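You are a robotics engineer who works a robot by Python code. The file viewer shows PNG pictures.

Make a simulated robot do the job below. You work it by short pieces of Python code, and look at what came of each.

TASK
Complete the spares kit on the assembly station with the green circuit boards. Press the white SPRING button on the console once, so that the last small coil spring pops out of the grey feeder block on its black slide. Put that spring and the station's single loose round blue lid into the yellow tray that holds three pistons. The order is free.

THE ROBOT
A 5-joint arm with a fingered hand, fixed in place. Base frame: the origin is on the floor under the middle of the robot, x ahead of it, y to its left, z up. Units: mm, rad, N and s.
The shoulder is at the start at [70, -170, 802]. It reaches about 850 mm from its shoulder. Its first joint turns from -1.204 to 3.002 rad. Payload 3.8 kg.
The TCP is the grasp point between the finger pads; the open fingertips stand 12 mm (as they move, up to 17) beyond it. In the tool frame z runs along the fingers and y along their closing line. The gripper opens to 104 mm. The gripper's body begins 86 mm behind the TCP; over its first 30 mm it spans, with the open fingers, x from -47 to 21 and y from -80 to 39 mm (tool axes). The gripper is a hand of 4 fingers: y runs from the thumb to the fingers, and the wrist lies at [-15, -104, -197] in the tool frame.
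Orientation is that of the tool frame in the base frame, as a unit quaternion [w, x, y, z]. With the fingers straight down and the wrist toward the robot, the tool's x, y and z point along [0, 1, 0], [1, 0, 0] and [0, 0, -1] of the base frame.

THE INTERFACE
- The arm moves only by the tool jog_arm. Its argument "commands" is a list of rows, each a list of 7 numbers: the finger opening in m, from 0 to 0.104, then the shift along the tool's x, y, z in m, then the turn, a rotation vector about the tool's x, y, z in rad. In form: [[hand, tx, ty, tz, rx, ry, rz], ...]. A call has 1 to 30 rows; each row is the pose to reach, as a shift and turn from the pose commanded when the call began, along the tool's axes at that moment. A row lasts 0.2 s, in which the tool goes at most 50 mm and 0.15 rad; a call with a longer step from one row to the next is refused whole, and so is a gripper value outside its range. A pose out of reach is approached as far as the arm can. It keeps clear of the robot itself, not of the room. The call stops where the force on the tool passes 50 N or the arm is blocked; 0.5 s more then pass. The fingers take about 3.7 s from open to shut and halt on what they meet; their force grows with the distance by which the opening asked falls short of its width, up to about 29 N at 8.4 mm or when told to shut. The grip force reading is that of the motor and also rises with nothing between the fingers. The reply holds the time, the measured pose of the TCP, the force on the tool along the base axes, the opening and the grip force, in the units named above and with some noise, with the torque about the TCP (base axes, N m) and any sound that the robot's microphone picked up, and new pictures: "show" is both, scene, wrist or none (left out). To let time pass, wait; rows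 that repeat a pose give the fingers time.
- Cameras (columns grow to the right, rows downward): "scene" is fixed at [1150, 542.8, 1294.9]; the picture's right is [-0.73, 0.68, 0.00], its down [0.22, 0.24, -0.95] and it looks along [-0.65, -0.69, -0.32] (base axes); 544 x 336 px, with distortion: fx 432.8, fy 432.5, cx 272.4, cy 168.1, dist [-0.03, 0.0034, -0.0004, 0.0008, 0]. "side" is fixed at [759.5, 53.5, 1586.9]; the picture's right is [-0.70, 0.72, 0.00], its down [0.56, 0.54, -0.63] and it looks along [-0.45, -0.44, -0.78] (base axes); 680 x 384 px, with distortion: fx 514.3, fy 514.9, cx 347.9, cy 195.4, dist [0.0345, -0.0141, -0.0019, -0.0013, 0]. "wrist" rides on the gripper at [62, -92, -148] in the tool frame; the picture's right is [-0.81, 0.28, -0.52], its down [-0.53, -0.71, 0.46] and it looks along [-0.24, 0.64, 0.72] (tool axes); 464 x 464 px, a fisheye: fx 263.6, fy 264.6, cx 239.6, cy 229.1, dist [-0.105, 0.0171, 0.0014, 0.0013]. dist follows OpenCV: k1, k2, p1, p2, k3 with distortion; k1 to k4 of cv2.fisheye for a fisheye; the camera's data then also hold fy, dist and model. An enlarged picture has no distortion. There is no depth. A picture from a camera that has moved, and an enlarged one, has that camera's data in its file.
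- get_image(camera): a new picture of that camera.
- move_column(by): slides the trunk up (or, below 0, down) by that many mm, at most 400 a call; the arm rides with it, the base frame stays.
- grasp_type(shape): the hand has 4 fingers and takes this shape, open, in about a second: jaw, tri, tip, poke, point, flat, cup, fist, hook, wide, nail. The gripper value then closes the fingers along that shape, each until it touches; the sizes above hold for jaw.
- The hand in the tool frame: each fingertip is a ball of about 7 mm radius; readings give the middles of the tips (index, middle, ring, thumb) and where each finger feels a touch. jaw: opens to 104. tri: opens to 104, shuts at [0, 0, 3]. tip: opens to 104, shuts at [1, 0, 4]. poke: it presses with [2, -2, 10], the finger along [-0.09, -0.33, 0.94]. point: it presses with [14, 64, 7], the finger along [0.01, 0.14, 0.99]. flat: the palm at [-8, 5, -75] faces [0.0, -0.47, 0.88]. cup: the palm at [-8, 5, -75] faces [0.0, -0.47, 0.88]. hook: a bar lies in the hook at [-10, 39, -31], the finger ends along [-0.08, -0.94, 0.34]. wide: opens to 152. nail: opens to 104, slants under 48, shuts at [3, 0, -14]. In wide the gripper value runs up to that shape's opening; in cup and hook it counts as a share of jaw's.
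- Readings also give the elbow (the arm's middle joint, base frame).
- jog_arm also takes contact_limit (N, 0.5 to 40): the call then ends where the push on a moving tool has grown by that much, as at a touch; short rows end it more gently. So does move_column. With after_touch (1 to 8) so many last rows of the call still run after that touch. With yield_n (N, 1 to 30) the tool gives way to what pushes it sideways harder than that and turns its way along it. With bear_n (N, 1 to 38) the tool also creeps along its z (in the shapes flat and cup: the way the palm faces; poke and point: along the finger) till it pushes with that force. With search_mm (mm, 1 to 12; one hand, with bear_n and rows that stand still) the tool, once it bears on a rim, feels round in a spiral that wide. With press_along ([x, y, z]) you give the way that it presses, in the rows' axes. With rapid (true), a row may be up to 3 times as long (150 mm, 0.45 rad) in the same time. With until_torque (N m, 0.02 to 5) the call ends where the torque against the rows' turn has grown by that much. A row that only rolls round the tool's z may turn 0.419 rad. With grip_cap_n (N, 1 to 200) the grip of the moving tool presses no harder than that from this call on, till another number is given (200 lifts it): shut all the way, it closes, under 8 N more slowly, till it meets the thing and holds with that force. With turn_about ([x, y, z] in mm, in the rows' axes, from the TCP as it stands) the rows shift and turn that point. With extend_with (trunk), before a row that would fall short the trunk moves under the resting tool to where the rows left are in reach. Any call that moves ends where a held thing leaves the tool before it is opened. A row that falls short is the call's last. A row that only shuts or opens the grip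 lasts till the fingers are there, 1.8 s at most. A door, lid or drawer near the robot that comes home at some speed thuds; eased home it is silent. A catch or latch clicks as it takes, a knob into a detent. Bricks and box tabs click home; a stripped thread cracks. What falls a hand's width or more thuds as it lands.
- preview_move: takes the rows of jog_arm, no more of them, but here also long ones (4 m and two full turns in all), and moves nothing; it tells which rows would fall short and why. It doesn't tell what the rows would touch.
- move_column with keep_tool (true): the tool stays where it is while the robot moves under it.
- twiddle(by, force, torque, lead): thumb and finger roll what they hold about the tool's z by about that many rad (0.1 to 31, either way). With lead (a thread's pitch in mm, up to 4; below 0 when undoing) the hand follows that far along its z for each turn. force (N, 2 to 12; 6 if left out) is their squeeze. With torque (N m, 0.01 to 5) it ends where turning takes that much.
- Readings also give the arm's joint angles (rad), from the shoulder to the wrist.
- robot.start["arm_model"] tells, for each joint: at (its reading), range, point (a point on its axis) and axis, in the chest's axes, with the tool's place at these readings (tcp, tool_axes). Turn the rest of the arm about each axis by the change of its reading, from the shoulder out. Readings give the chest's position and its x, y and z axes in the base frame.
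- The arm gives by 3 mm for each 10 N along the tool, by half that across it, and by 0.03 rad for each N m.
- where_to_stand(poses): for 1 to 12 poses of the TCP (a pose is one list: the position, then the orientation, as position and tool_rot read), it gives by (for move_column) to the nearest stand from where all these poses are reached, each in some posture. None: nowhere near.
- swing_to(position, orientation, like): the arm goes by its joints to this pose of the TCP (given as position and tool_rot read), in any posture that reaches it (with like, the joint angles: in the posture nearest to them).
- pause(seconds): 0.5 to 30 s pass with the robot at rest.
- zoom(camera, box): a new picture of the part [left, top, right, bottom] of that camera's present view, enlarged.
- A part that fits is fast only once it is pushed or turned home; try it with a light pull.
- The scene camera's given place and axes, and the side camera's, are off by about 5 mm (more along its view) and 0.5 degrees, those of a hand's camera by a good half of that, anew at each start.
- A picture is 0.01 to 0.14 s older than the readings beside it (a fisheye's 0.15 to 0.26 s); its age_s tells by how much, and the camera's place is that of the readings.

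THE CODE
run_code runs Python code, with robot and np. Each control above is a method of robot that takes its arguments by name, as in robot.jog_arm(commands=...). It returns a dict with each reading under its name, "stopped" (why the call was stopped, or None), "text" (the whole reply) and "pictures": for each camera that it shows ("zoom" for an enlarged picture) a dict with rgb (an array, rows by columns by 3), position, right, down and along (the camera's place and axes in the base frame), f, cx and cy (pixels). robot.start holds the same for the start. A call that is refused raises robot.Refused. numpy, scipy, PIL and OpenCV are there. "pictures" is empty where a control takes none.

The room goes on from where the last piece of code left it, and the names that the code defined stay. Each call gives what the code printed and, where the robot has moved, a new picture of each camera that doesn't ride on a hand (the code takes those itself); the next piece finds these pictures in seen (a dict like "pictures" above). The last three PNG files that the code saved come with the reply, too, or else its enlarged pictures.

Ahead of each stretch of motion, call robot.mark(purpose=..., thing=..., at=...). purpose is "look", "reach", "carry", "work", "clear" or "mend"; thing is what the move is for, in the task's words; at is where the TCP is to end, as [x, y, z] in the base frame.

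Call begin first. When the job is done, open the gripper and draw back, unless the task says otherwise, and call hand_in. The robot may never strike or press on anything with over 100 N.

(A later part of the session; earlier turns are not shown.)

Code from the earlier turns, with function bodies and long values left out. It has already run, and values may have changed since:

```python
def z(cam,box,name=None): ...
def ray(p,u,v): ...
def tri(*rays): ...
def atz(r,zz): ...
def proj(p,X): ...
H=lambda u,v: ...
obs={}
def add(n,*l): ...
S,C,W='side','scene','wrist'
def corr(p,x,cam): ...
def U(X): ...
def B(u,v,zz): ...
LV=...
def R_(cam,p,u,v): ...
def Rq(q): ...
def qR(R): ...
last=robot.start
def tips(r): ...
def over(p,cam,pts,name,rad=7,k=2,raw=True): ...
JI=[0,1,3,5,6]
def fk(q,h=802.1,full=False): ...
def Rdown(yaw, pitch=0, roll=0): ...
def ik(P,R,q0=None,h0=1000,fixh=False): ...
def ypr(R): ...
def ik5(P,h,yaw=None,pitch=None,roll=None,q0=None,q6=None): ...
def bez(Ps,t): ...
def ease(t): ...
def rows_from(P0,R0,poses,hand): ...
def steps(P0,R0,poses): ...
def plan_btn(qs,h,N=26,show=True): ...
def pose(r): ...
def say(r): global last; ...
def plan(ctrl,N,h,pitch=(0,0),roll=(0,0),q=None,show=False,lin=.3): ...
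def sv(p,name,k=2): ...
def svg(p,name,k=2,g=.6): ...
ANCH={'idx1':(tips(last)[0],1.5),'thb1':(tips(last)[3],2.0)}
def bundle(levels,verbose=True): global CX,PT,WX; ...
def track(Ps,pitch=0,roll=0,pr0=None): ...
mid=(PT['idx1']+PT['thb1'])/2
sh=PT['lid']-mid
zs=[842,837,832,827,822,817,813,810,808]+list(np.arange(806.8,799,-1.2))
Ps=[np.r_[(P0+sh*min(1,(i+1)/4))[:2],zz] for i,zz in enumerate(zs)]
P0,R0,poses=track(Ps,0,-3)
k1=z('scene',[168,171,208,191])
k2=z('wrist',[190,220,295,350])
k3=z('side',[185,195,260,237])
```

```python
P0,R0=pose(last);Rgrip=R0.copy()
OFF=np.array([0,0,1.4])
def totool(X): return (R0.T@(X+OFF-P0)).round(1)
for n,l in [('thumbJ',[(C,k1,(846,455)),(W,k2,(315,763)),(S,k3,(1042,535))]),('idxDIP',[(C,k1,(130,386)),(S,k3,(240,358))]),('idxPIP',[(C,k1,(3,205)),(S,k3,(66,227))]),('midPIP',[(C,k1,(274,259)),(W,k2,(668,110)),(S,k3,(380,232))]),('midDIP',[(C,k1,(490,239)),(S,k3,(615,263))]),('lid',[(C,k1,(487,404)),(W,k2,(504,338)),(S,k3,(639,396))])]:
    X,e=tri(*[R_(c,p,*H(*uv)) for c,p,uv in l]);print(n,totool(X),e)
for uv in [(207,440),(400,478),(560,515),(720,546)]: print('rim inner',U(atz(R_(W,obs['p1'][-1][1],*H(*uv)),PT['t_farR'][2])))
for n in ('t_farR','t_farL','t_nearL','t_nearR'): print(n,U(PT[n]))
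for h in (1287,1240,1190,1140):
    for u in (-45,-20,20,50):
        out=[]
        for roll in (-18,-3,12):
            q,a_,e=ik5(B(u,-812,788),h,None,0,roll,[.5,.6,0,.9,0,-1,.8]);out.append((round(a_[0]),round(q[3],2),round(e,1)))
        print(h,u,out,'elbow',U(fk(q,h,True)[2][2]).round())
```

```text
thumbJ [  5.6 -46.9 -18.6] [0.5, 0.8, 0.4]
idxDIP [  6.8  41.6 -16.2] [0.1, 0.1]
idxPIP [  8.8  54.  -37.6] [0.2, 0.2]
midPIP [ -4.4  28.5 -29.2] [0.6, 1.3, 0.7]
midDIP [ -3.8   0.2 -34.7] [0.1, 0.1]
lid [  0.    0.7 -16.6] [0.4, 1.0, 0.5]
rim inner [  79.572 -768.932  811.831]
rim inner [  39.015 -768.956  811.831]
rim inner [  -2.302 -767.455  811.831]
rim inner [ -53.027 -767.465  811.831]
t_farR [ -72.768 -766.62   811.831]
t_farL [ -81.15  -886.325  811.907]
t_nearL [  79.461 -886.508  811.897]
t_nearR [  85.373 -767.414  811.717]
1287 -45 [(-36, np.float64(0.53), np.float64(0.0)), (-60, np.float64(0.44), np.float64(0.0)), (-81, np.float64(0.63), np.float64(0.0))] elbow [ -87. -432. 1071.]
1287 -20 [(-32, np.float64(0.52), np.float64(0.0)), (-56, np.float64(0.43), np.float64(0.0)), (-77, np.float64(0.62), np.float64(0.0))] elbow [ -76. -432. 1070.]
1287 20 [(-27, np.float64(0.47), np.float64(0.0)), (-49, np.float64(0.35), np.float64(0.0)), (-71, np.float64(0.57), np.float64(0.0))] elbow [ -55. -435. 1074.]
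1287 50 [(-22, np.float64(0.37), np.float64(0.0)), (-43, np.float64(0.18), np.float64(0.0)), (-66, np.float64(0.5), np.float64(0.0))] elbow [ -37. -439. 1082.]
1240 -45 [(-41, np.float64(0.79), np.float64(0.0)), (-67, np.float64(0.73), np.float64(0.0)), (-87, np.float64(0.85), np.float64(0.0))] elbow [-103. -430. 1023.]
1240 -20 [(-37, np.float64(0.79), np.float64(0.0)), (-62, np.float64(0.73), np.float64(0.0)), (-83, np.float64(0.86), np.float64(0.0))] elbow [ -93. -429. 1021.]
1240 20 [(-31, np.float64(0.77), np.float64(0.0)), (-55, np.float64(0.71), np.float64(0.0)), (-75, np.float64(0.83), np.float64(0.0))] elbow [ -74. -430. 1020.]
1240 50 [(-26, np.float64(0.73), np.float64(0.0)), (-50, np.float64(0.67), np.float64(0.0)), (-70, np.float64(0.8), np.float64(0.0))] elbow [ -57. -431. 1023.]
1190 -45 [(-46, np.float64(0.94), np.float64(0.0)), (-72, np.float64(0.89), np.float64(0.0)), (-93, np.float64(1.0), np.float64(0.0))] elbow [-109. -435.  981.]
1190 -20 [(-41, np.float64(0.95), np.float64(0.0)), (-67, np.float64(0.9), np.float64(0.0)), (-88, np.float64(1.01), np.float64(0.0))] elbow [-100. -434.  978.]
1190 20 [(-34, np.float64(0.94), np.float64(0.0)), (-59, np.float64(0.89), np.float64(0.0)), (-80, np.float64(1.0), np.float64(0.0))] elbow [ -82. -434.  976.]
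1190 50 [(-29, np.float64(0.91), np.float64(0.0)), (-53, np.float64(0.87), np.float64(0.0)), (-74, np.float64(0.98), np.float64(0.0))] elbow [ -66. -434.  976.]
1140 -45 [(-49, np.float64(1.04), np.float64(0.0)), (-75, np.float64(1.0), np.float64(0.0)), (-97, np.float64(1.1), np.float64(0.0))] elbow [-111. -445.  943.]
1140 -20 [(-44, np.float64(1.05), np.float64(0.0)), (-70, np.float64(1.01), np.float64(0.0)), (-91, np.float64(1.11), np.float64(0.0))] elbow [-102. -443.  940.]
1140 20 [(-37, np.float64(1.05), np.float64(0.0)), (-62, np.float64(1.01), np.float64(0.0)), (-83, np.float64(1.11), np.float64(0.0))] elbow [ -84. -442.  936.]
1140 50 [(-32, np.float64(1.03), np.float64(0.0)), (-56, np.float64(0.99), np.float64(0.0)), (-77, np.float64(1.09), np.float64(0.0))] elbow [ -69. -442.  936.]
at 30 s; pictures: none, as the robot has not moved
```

```python
FLOOR=793.7;RIM=812.3
def handsph(op):
    L=[]
    for o in (0,op):
        L+=[(0,-26-o,-15,7.7),(-2,-36-o,-16,7.7)]+[(x,-47-o,-18,8.3) for x in (-10,-5,1)]+[(-6,-47-o,-32,10),(-6,-45-o,-48,11)]
        L+=[(1.5,24+o,-14,7.3),(0,33+o,-15,7.3)]+[(x,41.6+o,-16.5,7) for x in (-5,3)]+[(0,48+o,-27,8)]+[(x,54+o,-38,8) for x in (-4,4)]
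    L+=[(x,28.5,-29,8) for x in (-18,-9)]+[(-12,14,-32,8),(-12,0,-34.7,8),(-32,22,-36,9),(-32,28,-55,9),(-14,33,-48,9)]
    return np.array(L,float)
HS=handsph(4.5)
ang=np.linspace(0,2*np.pi,24,endpoint=False)
LID=np.array([(20.3*np.cos(t),.7+20.3*np.sin(t),zz,0) for t in ang for zz in (-6.7,-16.6)])
PIS=[U(PT[n])[:2] for n in ('p1','p2','p3')]
TC=[U(PT[n])[:2] for n in ('t_farR','t_farL','t_nearL','t_nearR')]
def clear(X,r):
    out=[]
    for c in PIS:
        d=np.linalg.norm(X[:,:2]-c,axis=1)
        for rad,top in ((10.3,FLOOR+4.6),(3,FLOOR+25.6)):
            a_=d-rad;b_=X[:,2]-top
            out.append((np.hypot(np.maximum(a_,0),np.maximum(b_,0))+np.minimum(np.maximum(a_,b_),0)-r).min())
    w=[]
    for i in range(4):
        A,Bb=TC[i],TC[(i+1)%4];t=(Bb-A)/np.linalg.norm(Bb-A);n=np.array([-t[1],t[0]])
        a_=(X[:,:2]-A)@n-2;b_=X[:,2]-RIM
        w.append((np.hypot(np.maximum(a_,0),np.maximum(b_,0))+np.minimum(np.maximum(a_,b_),0)-r).min())
    return min(out),min(w)
def feat(u,v,p,r):
    u=u/50;v=(v+812)/20;p=p/15;r=r/15;x=[u,v,p,r]
    return [1]+x+[x[i]*x[j] for i in range(4) for j in range(i,4)]
rng=np.random.default_rng(0);YF={}
for h in (1287,1230,1170):
    A=[];b_=[]
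    for k in range(45):
        u,v,p,r=rng.uniform([-50,-832,-15,-25],[50,-792,15,18])
        q,a_,e=ik5(B(u,v,790),h,None,p,r,[.5,.6,0,.9,0,-1,.8])
        if e<.1: A.append(feat(u,v,p,r));b_.append(a_[0])
    YF[h]=np.linalg.lstsq(np.array(A),b_,rcond=None)[0];print(h,len(b_),np.abs(np.array(A)@YF[h]-b_).max())
ALL=np.vstack([HS,LID])
for h in YF:
    res=[]
    for p in (-10,-5,0,5,10,15):
      for r in range(-24,19,3):
        for u in range(-50,56,3):
          for v in range(-832,-790,3):
            yaw=np.dot(feat(u,v,p,r),YF[h]);R=Rdown(yaw,p,r)
            X=U(ALL[:,:3]@R.T)+[u,v,0];X[:,2]+=FLOOR-(X[:,2]-ALL[:,3]).min()
            c=clear(X,ALL[:,3])
            if min(c[0]-1,c[1])>1: res.append((X[len(HS):,2].mean()-FLOOR-4.95,u,v,yaw,p,r,*c))
    res.sort(key=lambda t:t[0]-.5*min(t[-2]-1,t[-1]));print(h,len(res));print(np.array(res[:8]).round(1))
```

```text
1287 30 5.868849934995389
1230 44 5.931571291491366
1170 45 4.5044058562403535
1287 163
[[   6.   -32.  -829.   -24.4    0.   -18.     2.4    1.4]
 [   6.   -29.  -829.   -23.9    0.   -18.     2.3    1.5]
 [   6.9  -32.  -829.   -18.8    0.   -21.     3.7    2.5]
 [   6.8  -32.  -826.   -20.7   10.   -18.     2.6    1.4]
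 [   6.8    7.  -832.   -12.8   10.   -18.     2.5    1.3]
 [   7.1  -35.  -826.   -17.6    5.   -21.     4.1    1.9]
 [   6.9  -29.  -829.   -18.3    0.   -21.     2.6    2.6]
 [   6.8    4.  -832.   -13.    10.   -18.     2.9    1.2]]
1230 249
[[   5.1    4.  -832.   -82.     0.    15.     2.4    4.8]
 [   6.     7.  -832.   -85.6    0.    18.     2.3    5.7]
 [   6.2  -17.  -820.   -99.7    5.    18.     2.3    1.4]
 [   6.9   -5.  -814.  -106.3   10.    18.     2.6    1.6]
 [   7.1    1.  -832.   -26.2   -5.   -21.     2.8    2.5]
 [   6.9    4.  -832.   -24.     0.   -21.     2.4    2.3]
 [   7.1   -2.  -832.   -26.7   -5.   -21.     2.4    2.4]
 [   7.8    1.  -832.   -19.     0.   -24.     3.2    4.9]]
1170 401
[[   4.4    4.  -832.   -76.1   -5.    12.     2.7    1.3]
 [   6.9    4.  -814.  -115.7   10.    18.     6.4    5.7]
 [   6.2  -11.  -817.  -108.2    5.    18.     6.1    3.6]
 [   5.3    4.  -832.   -79.4   -5.    15.     3.4    1.7]
 [   5.3    1.  -832.   -80.    -5.    15.     2.7    1.9]
 [   5.3  -14.  -817.  -103.9    5.    15.     3.7    1.5]
 [   6.9    7.  -814.  -115.    10.    18.     5.7    6.2]
 [   5.3    7.  -832.   -78.8   -5.    15.     2.4    1.5]]
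at 30 s; pictures: none, as the robot has not moved
```

```python
HS=handsph(4.0);ALL=np.vstack([HS,LID])
for h in (1215,1185):
    A=[];b_=[]
    for k in range(45):
        u,v,p,r=rng.uniform([-35,-822,-5,10],[25,-798,14,28])
        q,a_,e=ik5(B(u,v,792),h,None,p,r,[.5,.6,0,1,0,-1.3,1.4])
        if e<.1: A.append(feat(u,v,p,r));b_.append(a_[0])
    YF[h]=np.linalg.lstsq(np.array(A),b_,rcond=None)[0];print(h,len(b_),np.abs(np.array(A)@YF[h]-b_).max())
    for r in (15,18,21,24):
      for p in (0,4,8,12):
        res=[]
        for u in range(-30,26,2):
          for v in range(-822,-797,2):
            if min(np.linalg.norm(c-[u,v]) for c in PIS)<35: continue
            yaw=np.dot(feat(u,v,p,r),YF[h]);R=Rdown(yaw,p,r)
            X=U(ALL[:,:3]@R.T);X[:,:2]+=np.array([u,v])-X[len(HS):,:2].mean(0);X[:,2]+=FLOOR-(X[:,2]-ALL[:,3]).min()
            c=clear(X,ALL[:,3])
            res.append((X[len(HS):,2].mean()-FLOOR-4.95,X[len(HS):,2].min()-FLOOR,u,v,yaw,p,r,*c))
        res.sort(key=lambda t:-min(t[-2]-1,t[-1]));print(np.array(res[0]).round(1))
```

```text
1215 45 0.5269552130001074
[   5.1    0.   -30.  -818.   -89.6    0.    15.     2.7   -4. ]
[   5.2    0.   -26.  -818.   -96.     4.    15.     2.1   -0.6]
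[   5.7    0.   -20.  -814.  -103.5    8.    15.     4.8    0.3]
[   8.1    1.7   -6.  -808.  -110.6   12.    15.     7.9    2.8]
[   6.     0.   -30.  -818.   -91.8    0.    18.     4.2   -3. ]
[   6.2    0.   -24.  -818.   -97.9    4.    18.     3.     0.5]
[   6.5    0.   -18.  -812.  -105.8    8.    18.     7.1    0.4]
[   8.4    1.3   -2.  -806.  -112.5   12.    18.     9.9    2.7]
[   6.9    0.   -26.  -818.   -92.7    0.    21.     4.3   -2.7]
[   7.     0.   -24.  -818.   -99.5    4.    21.     4.3   -0.3]
[   7.3    0.   -16.  -812.  -107.     8.    21.     7.6    0.6]
[   8.7    0.9   18.  -810.  -108.6   12.    21.     5.4    3.1]
[   7.8    0.   -24.  -818.   -93.2    0.    24.     5.    -2.5]
[   7.9    0.   -22.  -816.  -100.4    4.    24.     6.2   -0.2]
[   8.2    0.   -16.  -812.  -108.1    8.    24.     9.     0.8]
[   9.     0.5   18.  -810.  -109.8   12.    24.     6.2    3.5]
1185 45 0.8618817632053464
[   5.1    0.   -30.  -818.   -92.4    0.    15.     3.5   -2.6]
[   5.2    0.   -24.  -818.   -98.3    4.    15.     2.4    0.5]
[   5.7    0.   -16.  -812.  -105.9    8.    15.     5.6    0.4]
[   8.1    1.7   -4.  -806.  -113.6   12.    15.     9.5    3.3]
[   6.     0.   -28.  -818.   -94.4    0.    18.     4.3   -1.8]
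[   6.2    0.   -22.  -816.  -100.6    4.    18.     5.     0.2]
[   6.5    0.   -16.  -812.  -108.2    8.    18.     7.7    0.5]
[   8.4    1.3   18.  -810.  -109.    12.    18.     5.3    3.6]
[   6.9    0.   -24.  -818.   -95.4    0.    21.     4.6   -1.2]
[   7.     0.   -22.  -816.  -102.3    4.    21.     6.2    0.1]
[   7.3    0.   -14.  -810.  -109.7    8.    21.    10.     0.7]
[   8.7    0.9   18.  -810.  -110.8   12.    21.     6.3    4.3]
[   7.8    0.   -24.  -818.   -96.5    0.    24.     5.7   -0.7]
[   7.9    0.   -22.  -816.  -103.3    4.    24.     7.2   -0.3]
[   8.2    0.   -12.  -810.  -110.1    8.    24.    10.1    1.1]
[   9.     0.5   18.  -810.  -111.9   12.    24.     7.1    4.6]
at 30 s; pictures: none, as the robot has not moved
```

```python
for h in (1287,1230):
    A=[];b_=[]
    for k in range(70):
        u,v,p,r=rng.uniform([-45,-825,6,-20],[50,-790,26,22])
        q,a_,e=ik5(B(u,v,798),h,None,p,r,[.5,.6,0,.9,0,-1.1,.9])
        if e<.1: A.append(feat(u,v,p,r));b_.append([a_[0],q[3]**2])
    YF[h]=np.linalg.lstsq(np.array(A),np.array(b_),rcond=None)[0];print(h,len(b_),np.abs(np.array(A)@YF[h]-b_).max(0))
    for r in (-15,-3,6,15):
      for p in (10,14,18,22):
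        res=[]
        for u in range(-44,50,2):
          for v in range(-824,-791,2):
            if min(np.linalg.norm(c-[u,v]) for c in PIS)<35: continue
            yaw,q42=np.dot(feat(u,v,p,r),YF[h]);R=Rdown(yaw,p,r)
            if q42<.05: continue
            X=U(ALL[:,:3]@R.T);X[:,:2]+=np.array([u,v])-X[len(HS):,:2].mean(0);X[:,2]+=FLOOR-(X[:,2]-ALL[:,3]).min()
            c=clear(X,ALL[:,3])
            res.append((X[len(HS):,2].mean()-FLOOR-4.95,X[len(HS):,2].min()-FLOOR,u,v,yaw,p,r,*c))
        res.sort(key=lambda t:-min(t[-2]-1,t[-1]))
        if res: print(np.array(res[0]).round(1))
```

```text
1287 25 [2.847 0.022]
[   6.     0.   -44.  -796.   -40.2   10.   -15.    -5.6   -6.8]
[   9.1    2.4   38.  -794.   -17.    14.   -15.    -0.2   -2.1]
[  12.2    4.6  -32.  -792.   -35.    18.   -15.     3.4    2.2]
[  15.2    6.7  -36.  -792.   -30.9   22.   -15.     3.6    2.9]
[   5.4    1.8  -44.  -796.   -69.1   10.    -3.     6.4   -7.3]
[   8.4    3.5   48.  -792.   -41.6   14.    -3.    -7.4   -3.3]
[  11.5    5.4   28.  -792.   -47.6   18.    -3.     2.5    1.6]
[  14.5    7.3  -32.  -792.   -72.8   22.    -3.     4.6    4. ]
[   5.6    1.6  -34.  -804.   -84.8   10.     6.     6.7   -3.2]
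[   8.7    3.6  -20.  -794.   -92.7   14.     6.    11.2   -0. ]
[  11.8    5.5  -12.  -794.   -92.8   18.     6.     9.4    4.4]
[  14.9    7.4  -12.  -796.   -91.5   22.     6.     7.2    5.8]
[   6.5    0.5  -24.  -816.   -93.6   10.    15.     0.3   -1. ]
[   9.6    2.9   -6.  -806.  -102.9   14.    15.     4.4    3.1]
[  12.7    5.1   10.  -802.  -102.6   18.    15.     8.2    7.7]
[  15.7    7.2   10.  -802.  -103.2   22.    15.     8.7    8.1]
1230 46 [8.732 0.059]
[   6.     0.   -20.  -814.   -44.4   10.   -15.    -0.8   -1.9]
[   9.1    2.4  -20.  -812.   -40.1   14.   -15.     1.4    3.4]
[  12.2    4.6  -24.  -794.   -41.9   18.   -15.     3.6    2.2]
[   5.4    1.8  -40.  -814.   -73.8   10.    -3.     0.3   -1.5]
[   8.4    3.5  -34.  -804.   -78.9   14.    -3.     1.5    1. ]
[  11.5    5.4  -22.  -792.   -83.    18.    -3.     6.2    2.4]
[   5.6    1.6  -30.  -816.   -89.8   10.     6.     0.9   -0.9]
[   8.7    3.6  -12.  -802.   -98.4   14.     6.     5.2    3.4]
[  11.8    5.5   -2.  -798.  -103.    18.     6.    11.3    8.4]
[   6.5    0.5  -14.  -810.  -104.8   10.    15.     5.    -0.4]
[   9.6    2.9   12.  -808.  -109.2   14.    15.     7.2    5.6]
[  12.7    5.1   20.  -810.  -115.4   18.    15.     7.9    7. ]
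[  15.7    7.2   26.  -812.  -121.8   22.    15.     8.2    6.1]
at 30 s; pictures: none, as the robot has not moved
```

```python
h=last['chest position'][2]
def evalpose(u,v,p,r):
    q,a_,e=ik5(B(u,v,799),h,None,p,r,[.5,.6,0,.7,0,-1.2,1.3]);R=Rdown(*a_)
    X=U(ALL[:,:3]@R.T)+[u,v,0];dz=FLOOR-(X[:,2]-ALL[:,3]).min();X[:,2]+=dz
    return np.r_[u,v,dz+1.4,a_,q[3],e,X[len(HS):].mean(0)-[0,0,FLOOR+4.95],X[len(HS):,2].min()-FLOOR,clear(X,ALL[:,3])]
for p,r in ((15,12),(16,10),(16,14),(17,11)):
    res=[evalpose(u,v,p,r) for u in (-12,-7,-2,3,8) for v in (-808,-804,-800,-796,-792)]
    res.sort(key=lambda t:-min(t[-2]-1,t[-1]));print(np.array(res[:2]).round(1))
```

```text
[[  -2.  -800.   799.3  -99.7   15.    12.     0.2    0.    -6.4 -800.1
    10.1    3.8    7.6    4.5]
 [   3.  -800.   799.3  -97.5   15.    12.     0.1    0.    -1.3 -800.3
    10.1    3.7    6.5    4.3]]
[[  -2.  -800.   798.8  -96.5   14.5   11.4    0.1    0.1   -6.2 -800.4
     9.7    3.6    5.3    3.5]
 [  -2.  -796.   799.4  -98.2   15.4   10.6    0.1    0.    -6.3 -796.5
    10.2    4.    10.     3.4]]
[[   8.  -804.   800.2 -100.3   15.6   14.5    0.1    0.     3.3 -803.7
    10.8    3.8    6.     5.1]
 [   3.  -804.   800.2 -101.4   15.7   14.4    0.1    0.    -1.7 -803.6
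    10.8    3.9    5.6    5.3]]
[[   3.  -800.   799.8  -99.5   15.5   12.6    0.1    0.1   -1.5 -800.1
    10.5    4.     7.8    5.2]
 [  -2.  -800.   799.9 -100.6   15.6   12.5    0.1    0.1   -6.5 -800.
    10.6    4.     8.4    5.2]]
at 30 s; pictures: none, as the robot has not moved
```

```python
h=1237
for p,r in ((14,10),(14,14),(15,7),(15,11),(16,5),(16,9)):
    res=[evalpose(u,v,p,r) for u in (-14,-9,-4,1,6,11) for v in (-809,-806,-803,-800,-797,-794)]
    res.sort(key=lambda t:-min(t[-2]-1,t[-1]));print(np.array(res[0]).round(1).tolist())
```

```text
[1.0, -806.0, 798.2, -105.5, 14.0, 10.0, 0.5, 0.0, -3.0, -805.9, 9.1, 3.4, 5.3, 4.1]
[6.0, -809.0, 798.8, -109.4, 14.0, 14.0, 0.6, 0.0, 1.7, -807.9, 9.5, 3.0, 6.5, 5.8]
[1.0, -800.0, 798.7, -104.2, 15.0, 7.0, 0.4, 0.0, -2.9, -800.7, 9.6, 4.1, 9.3, 4.9]
[6.0, -806.0, 799.2, -108.4, 15.0, 11.0, 0.5, 0.0, 1.8, -805.6, 10.0, 3.8, 7.7, 6.1]
[1.0, -797.0, 799.3, -101.9, 16.0, 5.0, 0.4, 0.0, -2.8, -798.3, 10.2, 4.6, 10.1, 5.7]
[6.0, -803.0, 799.8, -107.9, 16.0, 9.0, 0.4, 0.0, 1.7, -803.1, 10.6, 4.5, 9.7, 6.8]
at 30 s; pictures: none, as the robot has not moved
```

```python
PL=B(6,-808,799)
robot.mark(purpose='carry',thing='round blue lid',at=[float(v) for v in PL])
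P0,R0=pose(last)
P0,R0,poses=track([P0+[0,0,d] for d in (5,13,21)],0,-3)
say(robot.jog_arm(commands=rows_from(P0,R0,poses,0)))
k1=z('scene',[164,161,208,191]);svg(k1,'a.png')
k2=z('wrist',[190,220,295,350]);svg(k2,'b.png')
k3=z('side',[185,188,260,230]);svg(k3,'c.png')
```

```text
end [  -2.5 -730.2  827.1] [ 0.328  0.598  1.259 -1.309  0.995] [-64.7   0.   -3. ] steps [8.    0.018]
time: 30.5
position: [513.3, -518.7, 823.1]
tool_rot: [0.004, 0.975, 0.219, -0.028]
force: [-0.4, -0.5, -0.3]
ft_torque: [-0.01, -0.01, 0.0]
width: 34.7
grasp_force: 4.8
shape: nail
fingertips: [[2.4, 23.9, -14.2], [-9.2, -4.2, -56.6], [-25.7, -5.3, -62.7], [2.0, -25.5, -14.8]]
touch: [[1.6, 20.0, -13.6], -, -, [1.6, -20.3, -15.5]]
joint angles: [0.326, 0.597, 0.0, 1.251, 0.0, -1.3, 0.993]
elbow: [186.5, -358.8, 1030.4]
joints allow a turn about the tool's z of: [0.0, 0.0]
trunk travel left (down, up): [-740.0, 200.0]
chest position: [0.1, -0.9, 1288.0]
chest axes: [[1.0, 0.0, -0.0001], [0.0, 1.0, 0.0003], [0.0001, -0.0003, 1.0]]
uvz [  -3.8 -729.7  823.1] ypr [-64.7   0.3  -3.2]
at 30 s; pictures: scene, side, a.png, b.png, c.png
```

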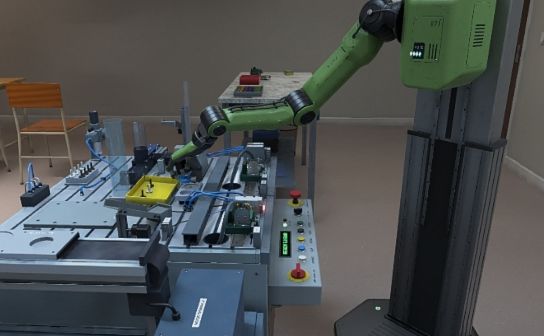

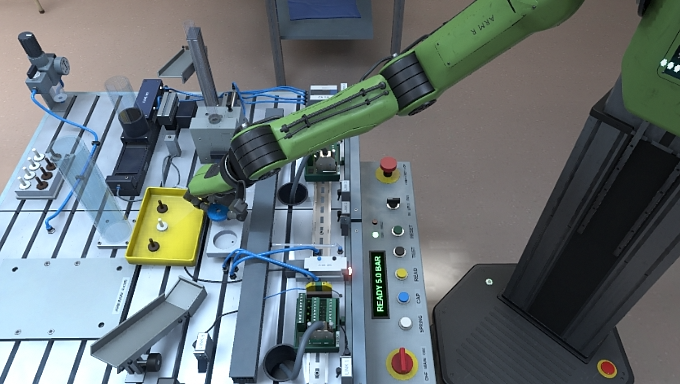

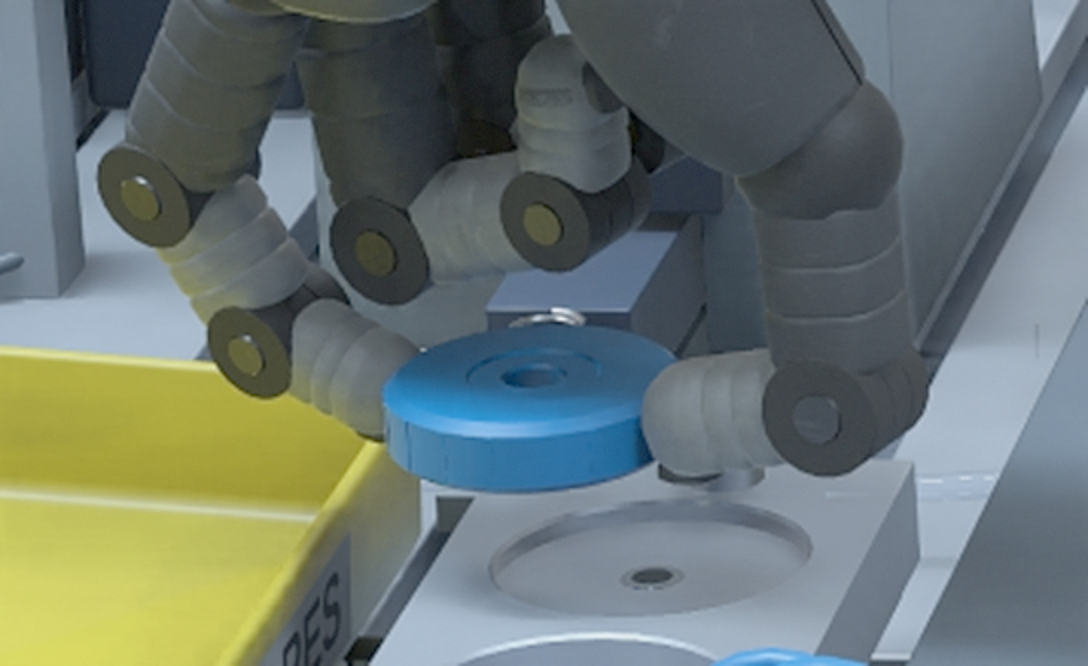

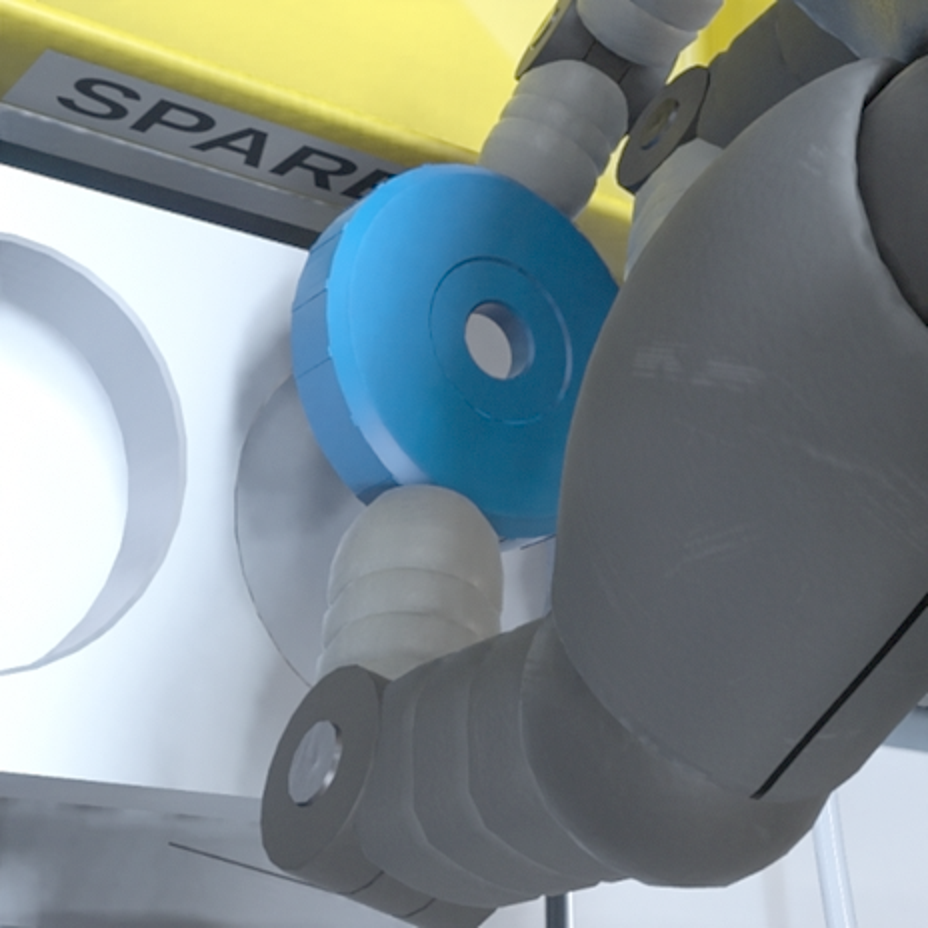

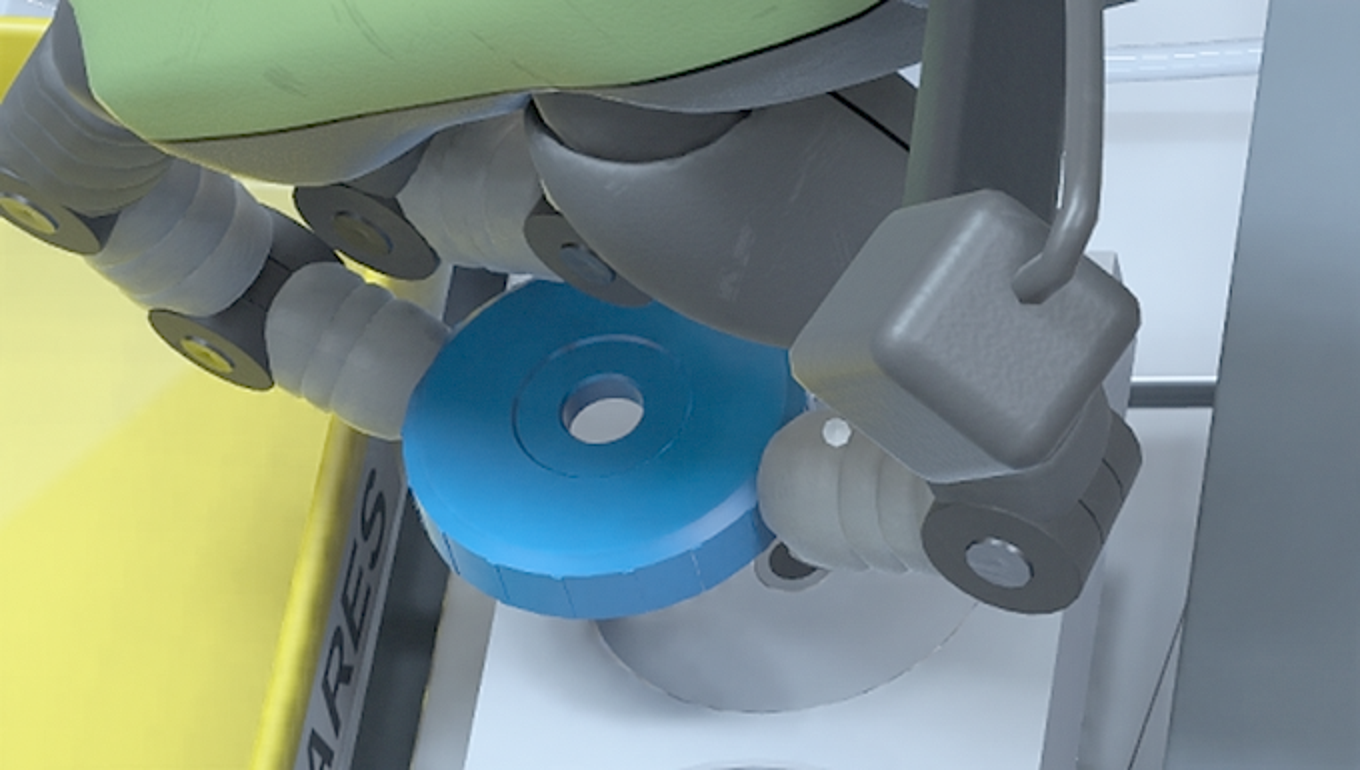

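```python
P0,R0=pose(last);E=B(6,-808,854);N=11
ts=[.4*(i/N)+.6*ease(i/N) for i in range(1,N+1)]
P0,R0,poses=track([bez([P0,P0+[5,-5,25],E+[-15,15,4],E],t) for t in ts],[14.3*t for t in ts],[-3+16*t for t in ts],pr0=(0,-3))
rows=rows_from(P0,R0,poses,0)
t=robot.preview_move(commands=rows)['text'];print(t)
def nowclear(dz=0,sh=(0,0)):
    P,R=pose(last);X=U(ALL[:,:3]@R.T+P-OFF+[0,0,dz]);X[:,:2]+=sh
    return np.round([(X[:,2]-ALL[:,3]).min()-FLOOR,*clear(X,ALL[:,3])],1)
if t.startswith('every row'):
    say(robot.jog_arm(commands=rows))
    print([nowclear(d) for d in (0,-20,-40,-50,-54)])
    k1=z('scene',[118,145,208,205]);svg(k1,'a.png')
    k2=z('wrist',[130,160,330,380]);svg(k2,'b.png')
    k3=z('side',[110,170,270,270]);svg(k3,'c.png')
```

```text
end [   6. -808.  854.] [ 0.807  0.583  0.585 -1.262  1.617] [-109.8   14.3   13. ] steps [12.003  0.116]
every row is in reach
fingertips at the last pose, as now bent (base frame): [[565.0, -592.0, 863.0], [553.0, -568.0, 908.0], [536.0, -562.0, 911.0], [582.0, -546.0, 877.0]]
time: 32.9
position: [575.3, -566.5, 855.4]
tool_rot: [-0.102, 0.969, -0.183, 0.13]
force: [0.5, 0.4, 0.7]
ft_torque: [-0.01, -0.02, -0.01]
width: 34.7
grasp_force: 4.7
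shape: nail
fingertips: [[2.4, 23.9, -14.2], [-9.2, -4.2, -56.6], [-25.7, -5.3, -62.7], [2.0, -25.5, -14.8]]
touch: [[2.4, 19.1, -14.3], -, -, [2.6, -19.7, -15.7]]
joint angles: [0.812, 0.585, 0.0, 0.585, 0.0, -1.271, 1.611]
elbow: [297.5, -353.8, 1114.3]
joints allow a turn about the tool's z of: [0.0, 0.0]
trunk travel left (down, up): [-740.0, 200.0]
chest position: [0.3, -0.8, 1288.0]
chest axes: [[1.0, 0.0, -0.0002], [0.0, 1.0, 0.0003], [0.0002, -0.0003, 1.0]]
uvz [   6.2 -807.4  855.4] ypr [-109.8   14.2   12.8]
[array([56.6, 38.3, 47.7]), array([36.6, 22.3, 30.6]), array([16.6, 12.3, 18.8]), array([ 6.6, 10.9, 11.3]), array([2.6, 8.9, 7.9])]
at 33 s; pictures: scene, side, a.png, b.png, c.png
```

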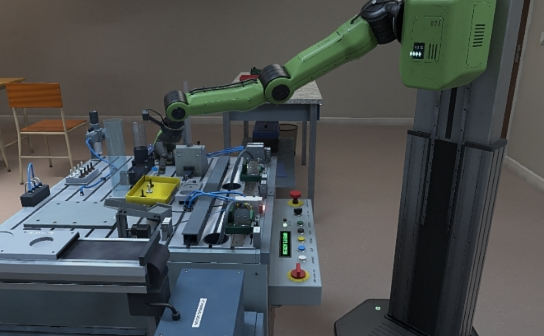

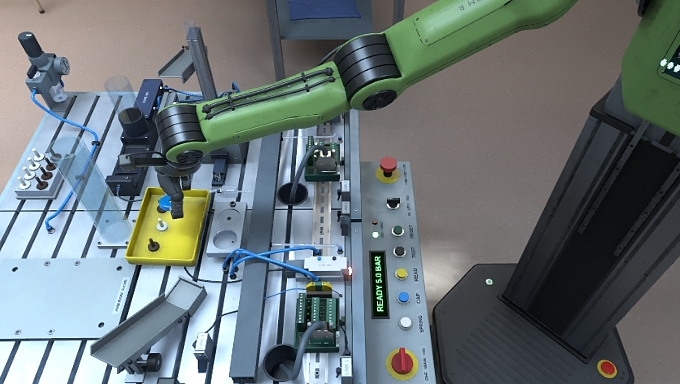

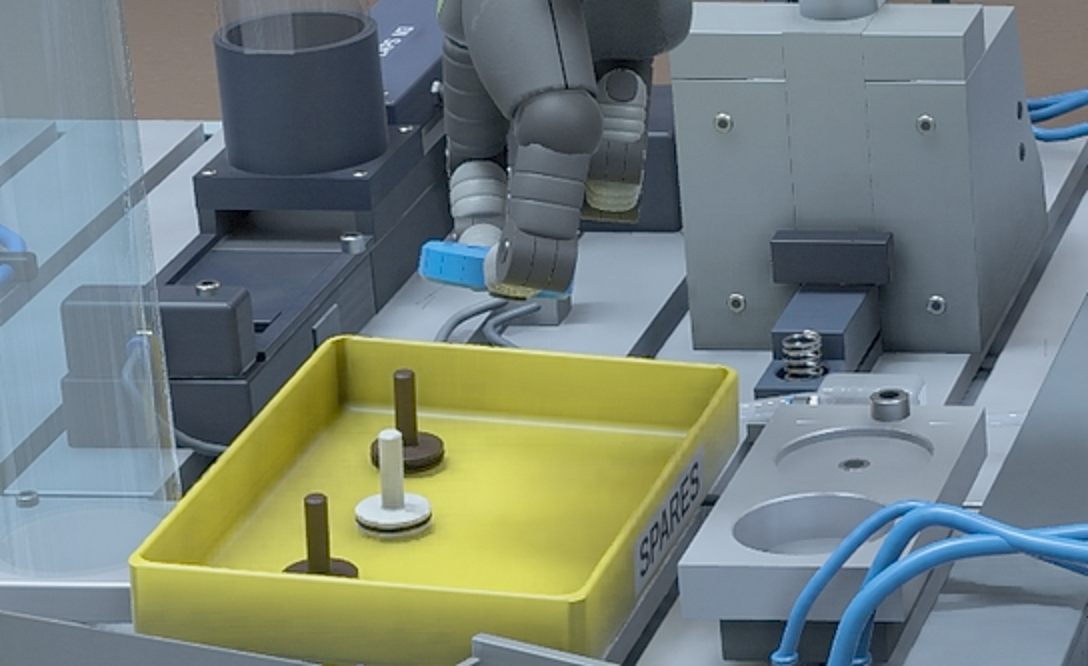

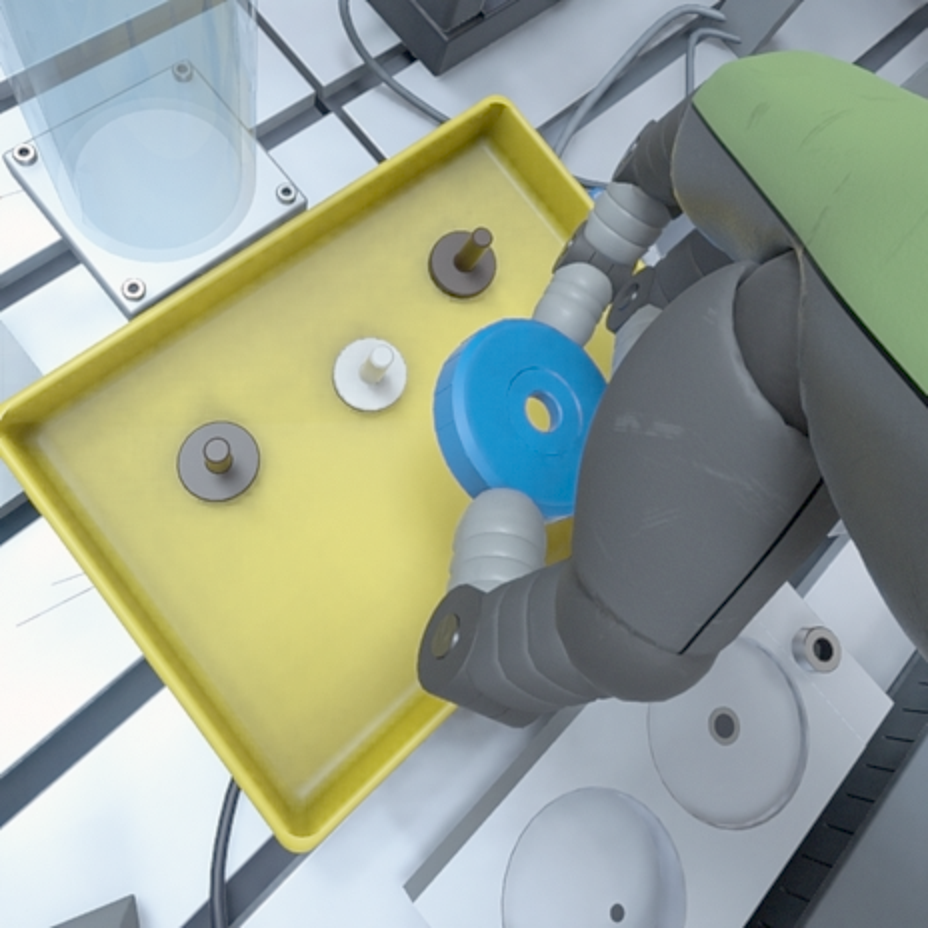

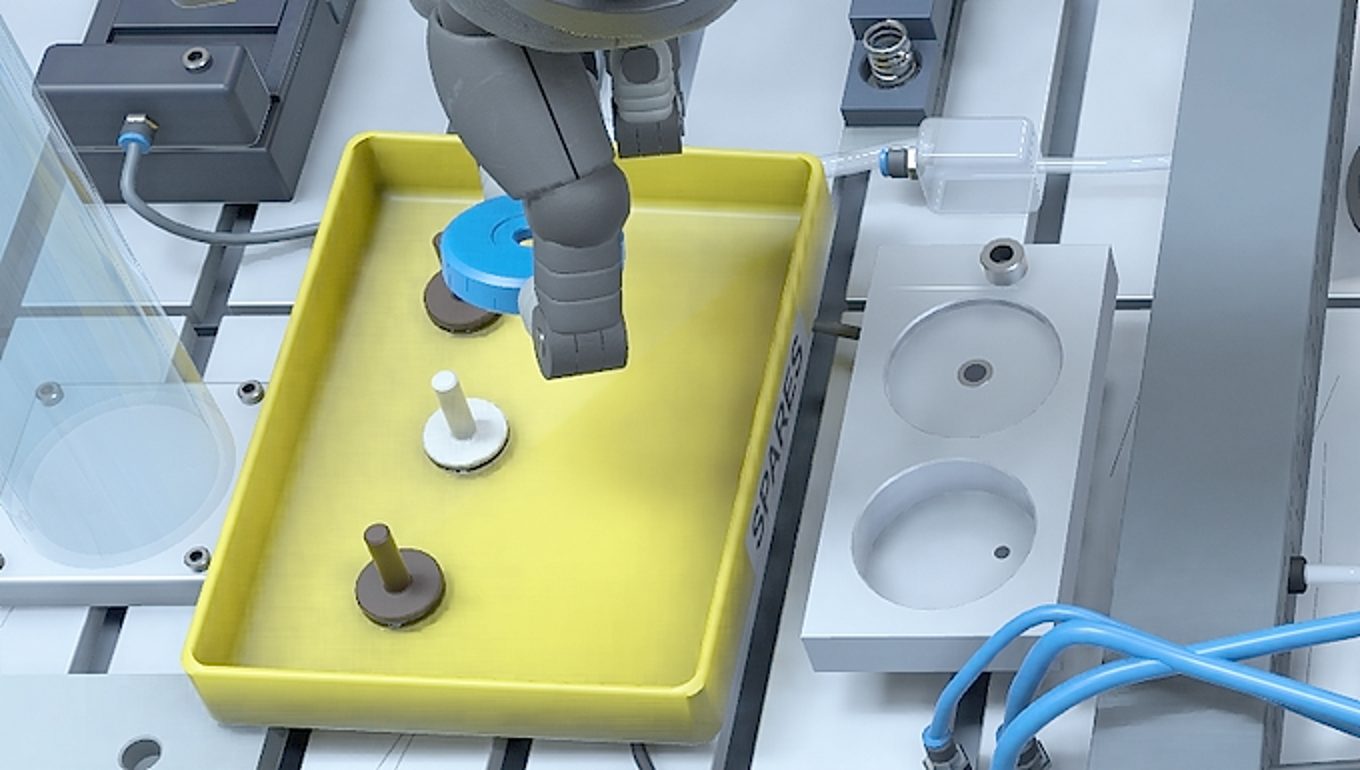

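```python
new={'p1':(482,237),'p2':(382.5,356),'p3':(217,449),'bolt':(822.5,650.5),'hole':(617,912.5),'b_nearL':(403,887),'b_farR':(893,704),'t_farL':(500,99),'t_nearR':(298,848)}
for n,uv in new.items():
    print(n,(proj(corr(k2,CX[W],W),PT[n])[0]*2+.5-uv).round(1));add(n,(W,k2,H(*uv)))
old={n:PT[n].copy() for n in PT}
bundle(LV,False)
for n in ('b_farR','springtop','pocket','t_farR','t_nearR','p1','p2','p3'): print(n,U(PT[n]).round(1),U(PT[n]-old[n]).round(1))
PIS=[U(PT[n])[:2] for n in ('p1','p2','p3')];TC=[U(PT[n])[:2] for n in ('t_farR','t_farL','t_nearL','t_nearR')]
print([nowclear(d) for d in (-46,-54,-56)])
if nowclear(-56)[1:].min()>3:
    say(robot.move_column(by=-46,contact_limit=3))
    print(nowclear())
    k1=z('scene',[118,155,208,211]);svg(k1,'a.png')
    k2=z('wrist',[130,160,330,380]);svg(k2,'b.png')
    k3=z('side',[110,180,250,270]);svg(k3,'c.png')
```

```text
p1 [ 4.3 -0.4]
p2 [7.5 5. ]
p3 [10.5 11.8]
bolt [14.1 -9.8]
hole [19.8 -5.4]
b_nearL [32.  17.3]
b_farR [ 13.6 -10.6]
t_farL [  1.3 -10.7]
t_nearR [22.1 33.7]
[[-0.393  0.427 -2.185  0.004 -0.003 -0.006]
 [-0.54   1.924 -2.776 -0.005  0.001 -0.002]
 [ 2.482 -2.022 -4.31   0.002 -0.005  0.   ]
 [-0.315 -0.329 -0.054  0.001 -0.001  0.   ]
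 [ 0.256  0.336 -0.04   0.     0.     0.001]
 [-0.29  -0.157  0.05   0.    -0.     0.   ]
 [-0.143 -0.192  0.205 -0.001  0.     0.003]
 [ 0.759  0.23  -0.263  0.    -0.001 -0.023]] cost 120.4237526299153 323
b_farR [ -44.5 -689.3  811.3] [ 0.  -0.3  0.3]
springtop [-122.9 -759.3  801.8] [ 0.1 -0.4  0.4]
pocket [-120.6 -759.5  792.6] [ 0.1 -0.4  0.4]
t_farR [ -73.5 -767.5  811.3] [-0.7 -0.9 -0.5]
t_nearR [  83.8 -769.3  811.1] [-1.5 -1.9 -0.6]
p1 [ -40.  -852.2  819.7] [ 0.1 -0.4  0.3]
p2 [   2.7 -842.8  819.3] [-0.1 -0.7  0.2]
p3 [  46.8 -849.   819. ] [-0.3 -0.9  0.1]
[array([10.6, 12.8, 13.4]), array([2.6, 9.2, 7.2]), array([0.6, 8.5, 5.4])]
time: 36.3
position: [574.4, -567.5, 810.2]
tool_rot: [-0.103, 0.968, -0.187, 0.129]
force: [0.1, -0.5, 0.3]
ft_torque: [0.01, -0.03, -0.03]
width: 34.7
grasp_force: 5.0
shape: nail
fingertips: [[2.4, 23.9, -14.2], [-9.2, -4.2, -56.6], [-25.7, -5.3, -62.7], [2.0, -25.5, -14.8]]
touch: [[1.3, 20.0, -14.1], -, -, [2.2, -20.3, -14.9]]
joint angles: [0.81, 0.583, 0.0, 0.585, 0.0, -1.271, 1.618]
elbow: [297.5, -355.1, 1071.7]
trunk travel left (down, up): [-694.0, 246.0]
chest position: [0.0, -0.3, 1242.8]
chest axes: [[1.0, 0.0, 0.0001], [0.0, 1.0, 0.0002], [-0.0001, -0.0002, 1.0]]
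uvz [   4.9 -807.4  810.2] ypr [-110.3   14.3   12.6]
[11.3 12.9 14. ]
at 36 s; pictures: scene, side, a.png, b.png, c.png
```

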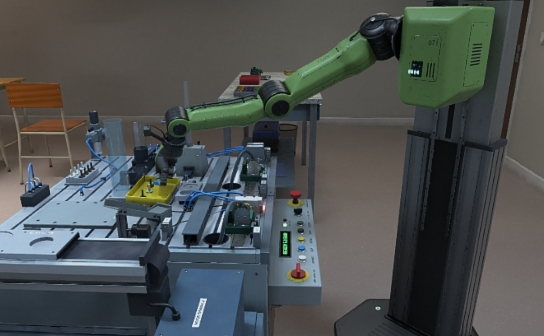

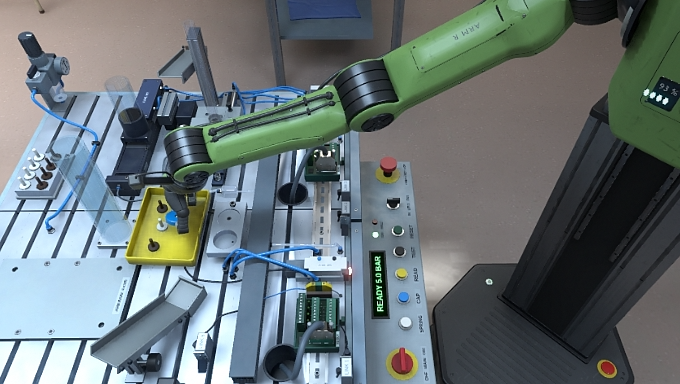

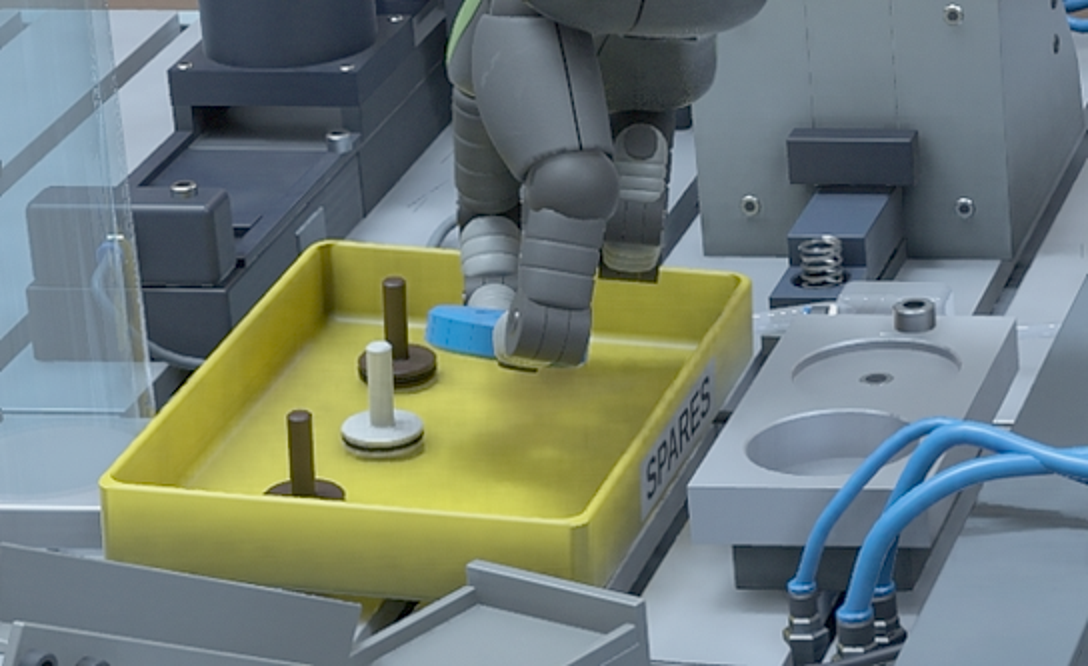

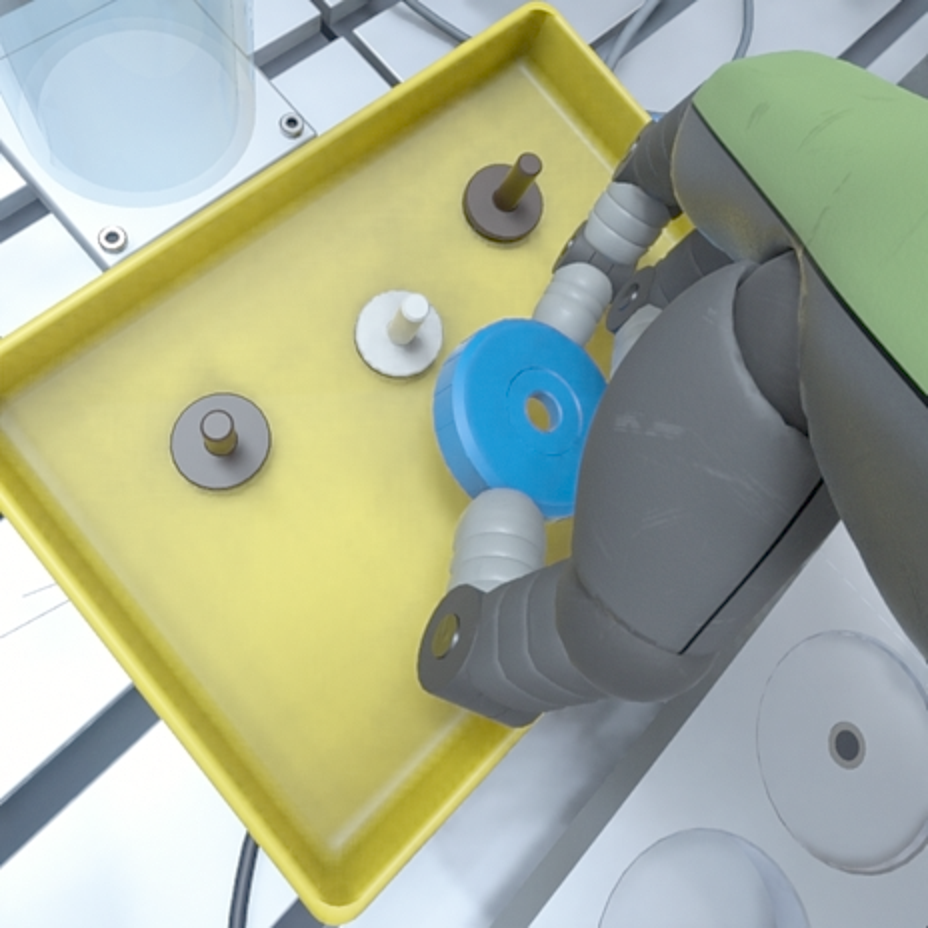

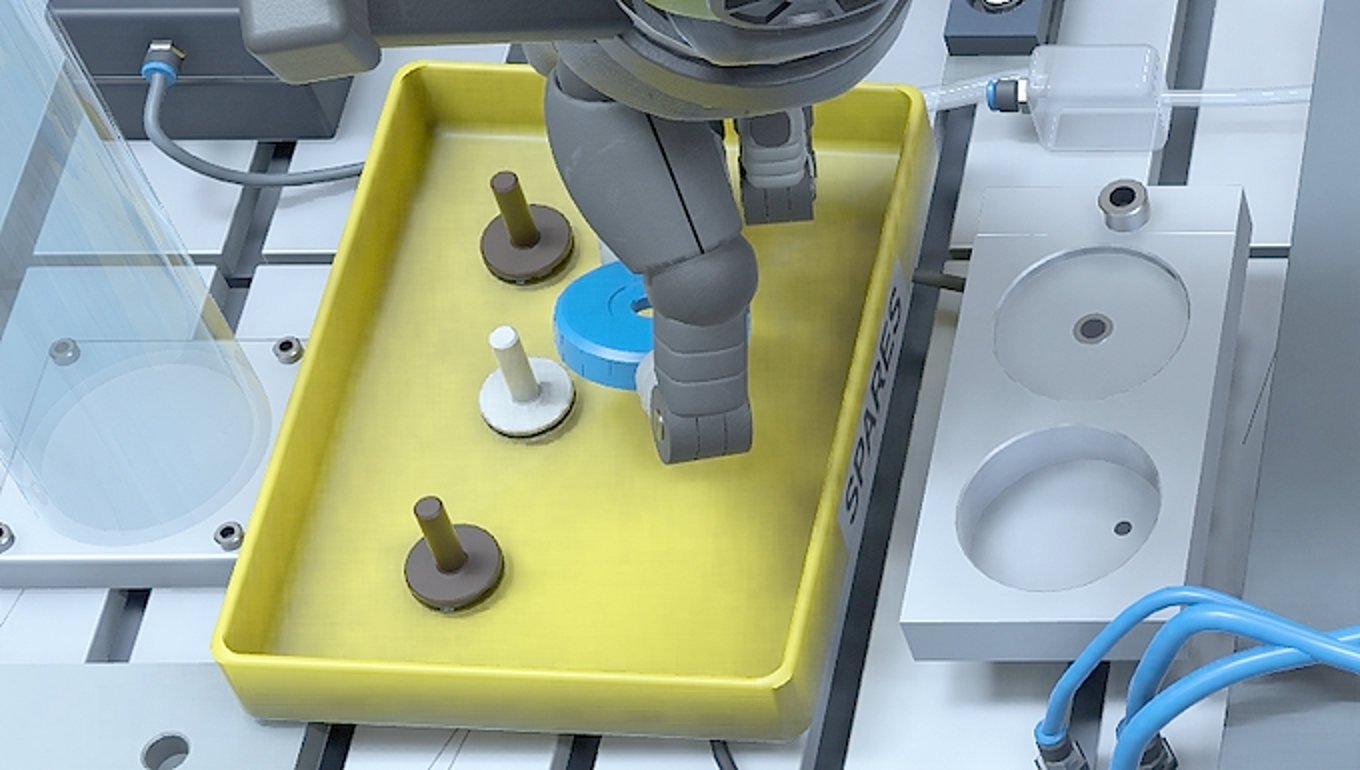

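```python
for n in new: obs[n].pop()
P0,R0=pose(last)
dz=np.array([3,6,8,9.5,11,12.2,13.4,14.6,15.8,17])
P0,R0,poses=track([P0+B(1,-1,0)*min(1,d/8)-[0,0,d] for d in dz],[14.3-1.5*min(1,d/8) for d in dz],13,pr0=(14.3,13))
say(robot.jog_arm(commands=rows_from(P0,R0,poses,0),contact_limit=2))
print(nowclear())
k1=z('scene',[125,165,200,211]);svg(k1,'a.png')
k2=z('wrist',[160,190,310,360]);svg(k2,'b.png')
k3=z('side',[110,180,250,270]);svg(k3,'c.png')
```

```text
end [   5.9 -808.4  793.2] [ 0.789  0.577  0.555 -1.173  1.526] [-103.6   12.8   13. ] steps [3.047 0.039]
time: 38.7
position: [578.4, -567.1, 792.5]
tool_rot: [-0.098, 0.979, -0.125, 0.125]
force: [0.1, -0.5, -0.1]
ft_torque: [-0.01, -0.01, 0.01]
width: 34.7
grasp_force: 5.0
shape: nail
fingertips: [[2.4, 23.9, -14.2], [-9.2, -4.2, -56.6], [-25.7, -5.3, -62.7], [2.0, -25.5, -14.8]]
touch: [[2.2, 20.4, -13.1], -, -, [2.0, -20.4, -14.6]]
joint angles: [0.796, 0.576, 0.0, 0.541, 0.0, -1.161, 1.513]
elbow: [293.8, -354.4, 1065.1]
joints allow a turn about the tool's z of: [0.0, 0.0]
trunk travel left (down, up): [-694.0, 246.0]
chest position: [0.1, -0.4, 1242.8]
chest axes: [[1.0, 0.0, 0.0], [0.0, 1.0, 0.0002], [0.0, -0.0002, 1.0]]
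uvz [   8.  -810.   792.5] ypr [-103.1   12.9   13.1]
[-5.2  1.4 -2.4]
at 39 s; pictures: scene, side, a.png, b.png, c.png
```

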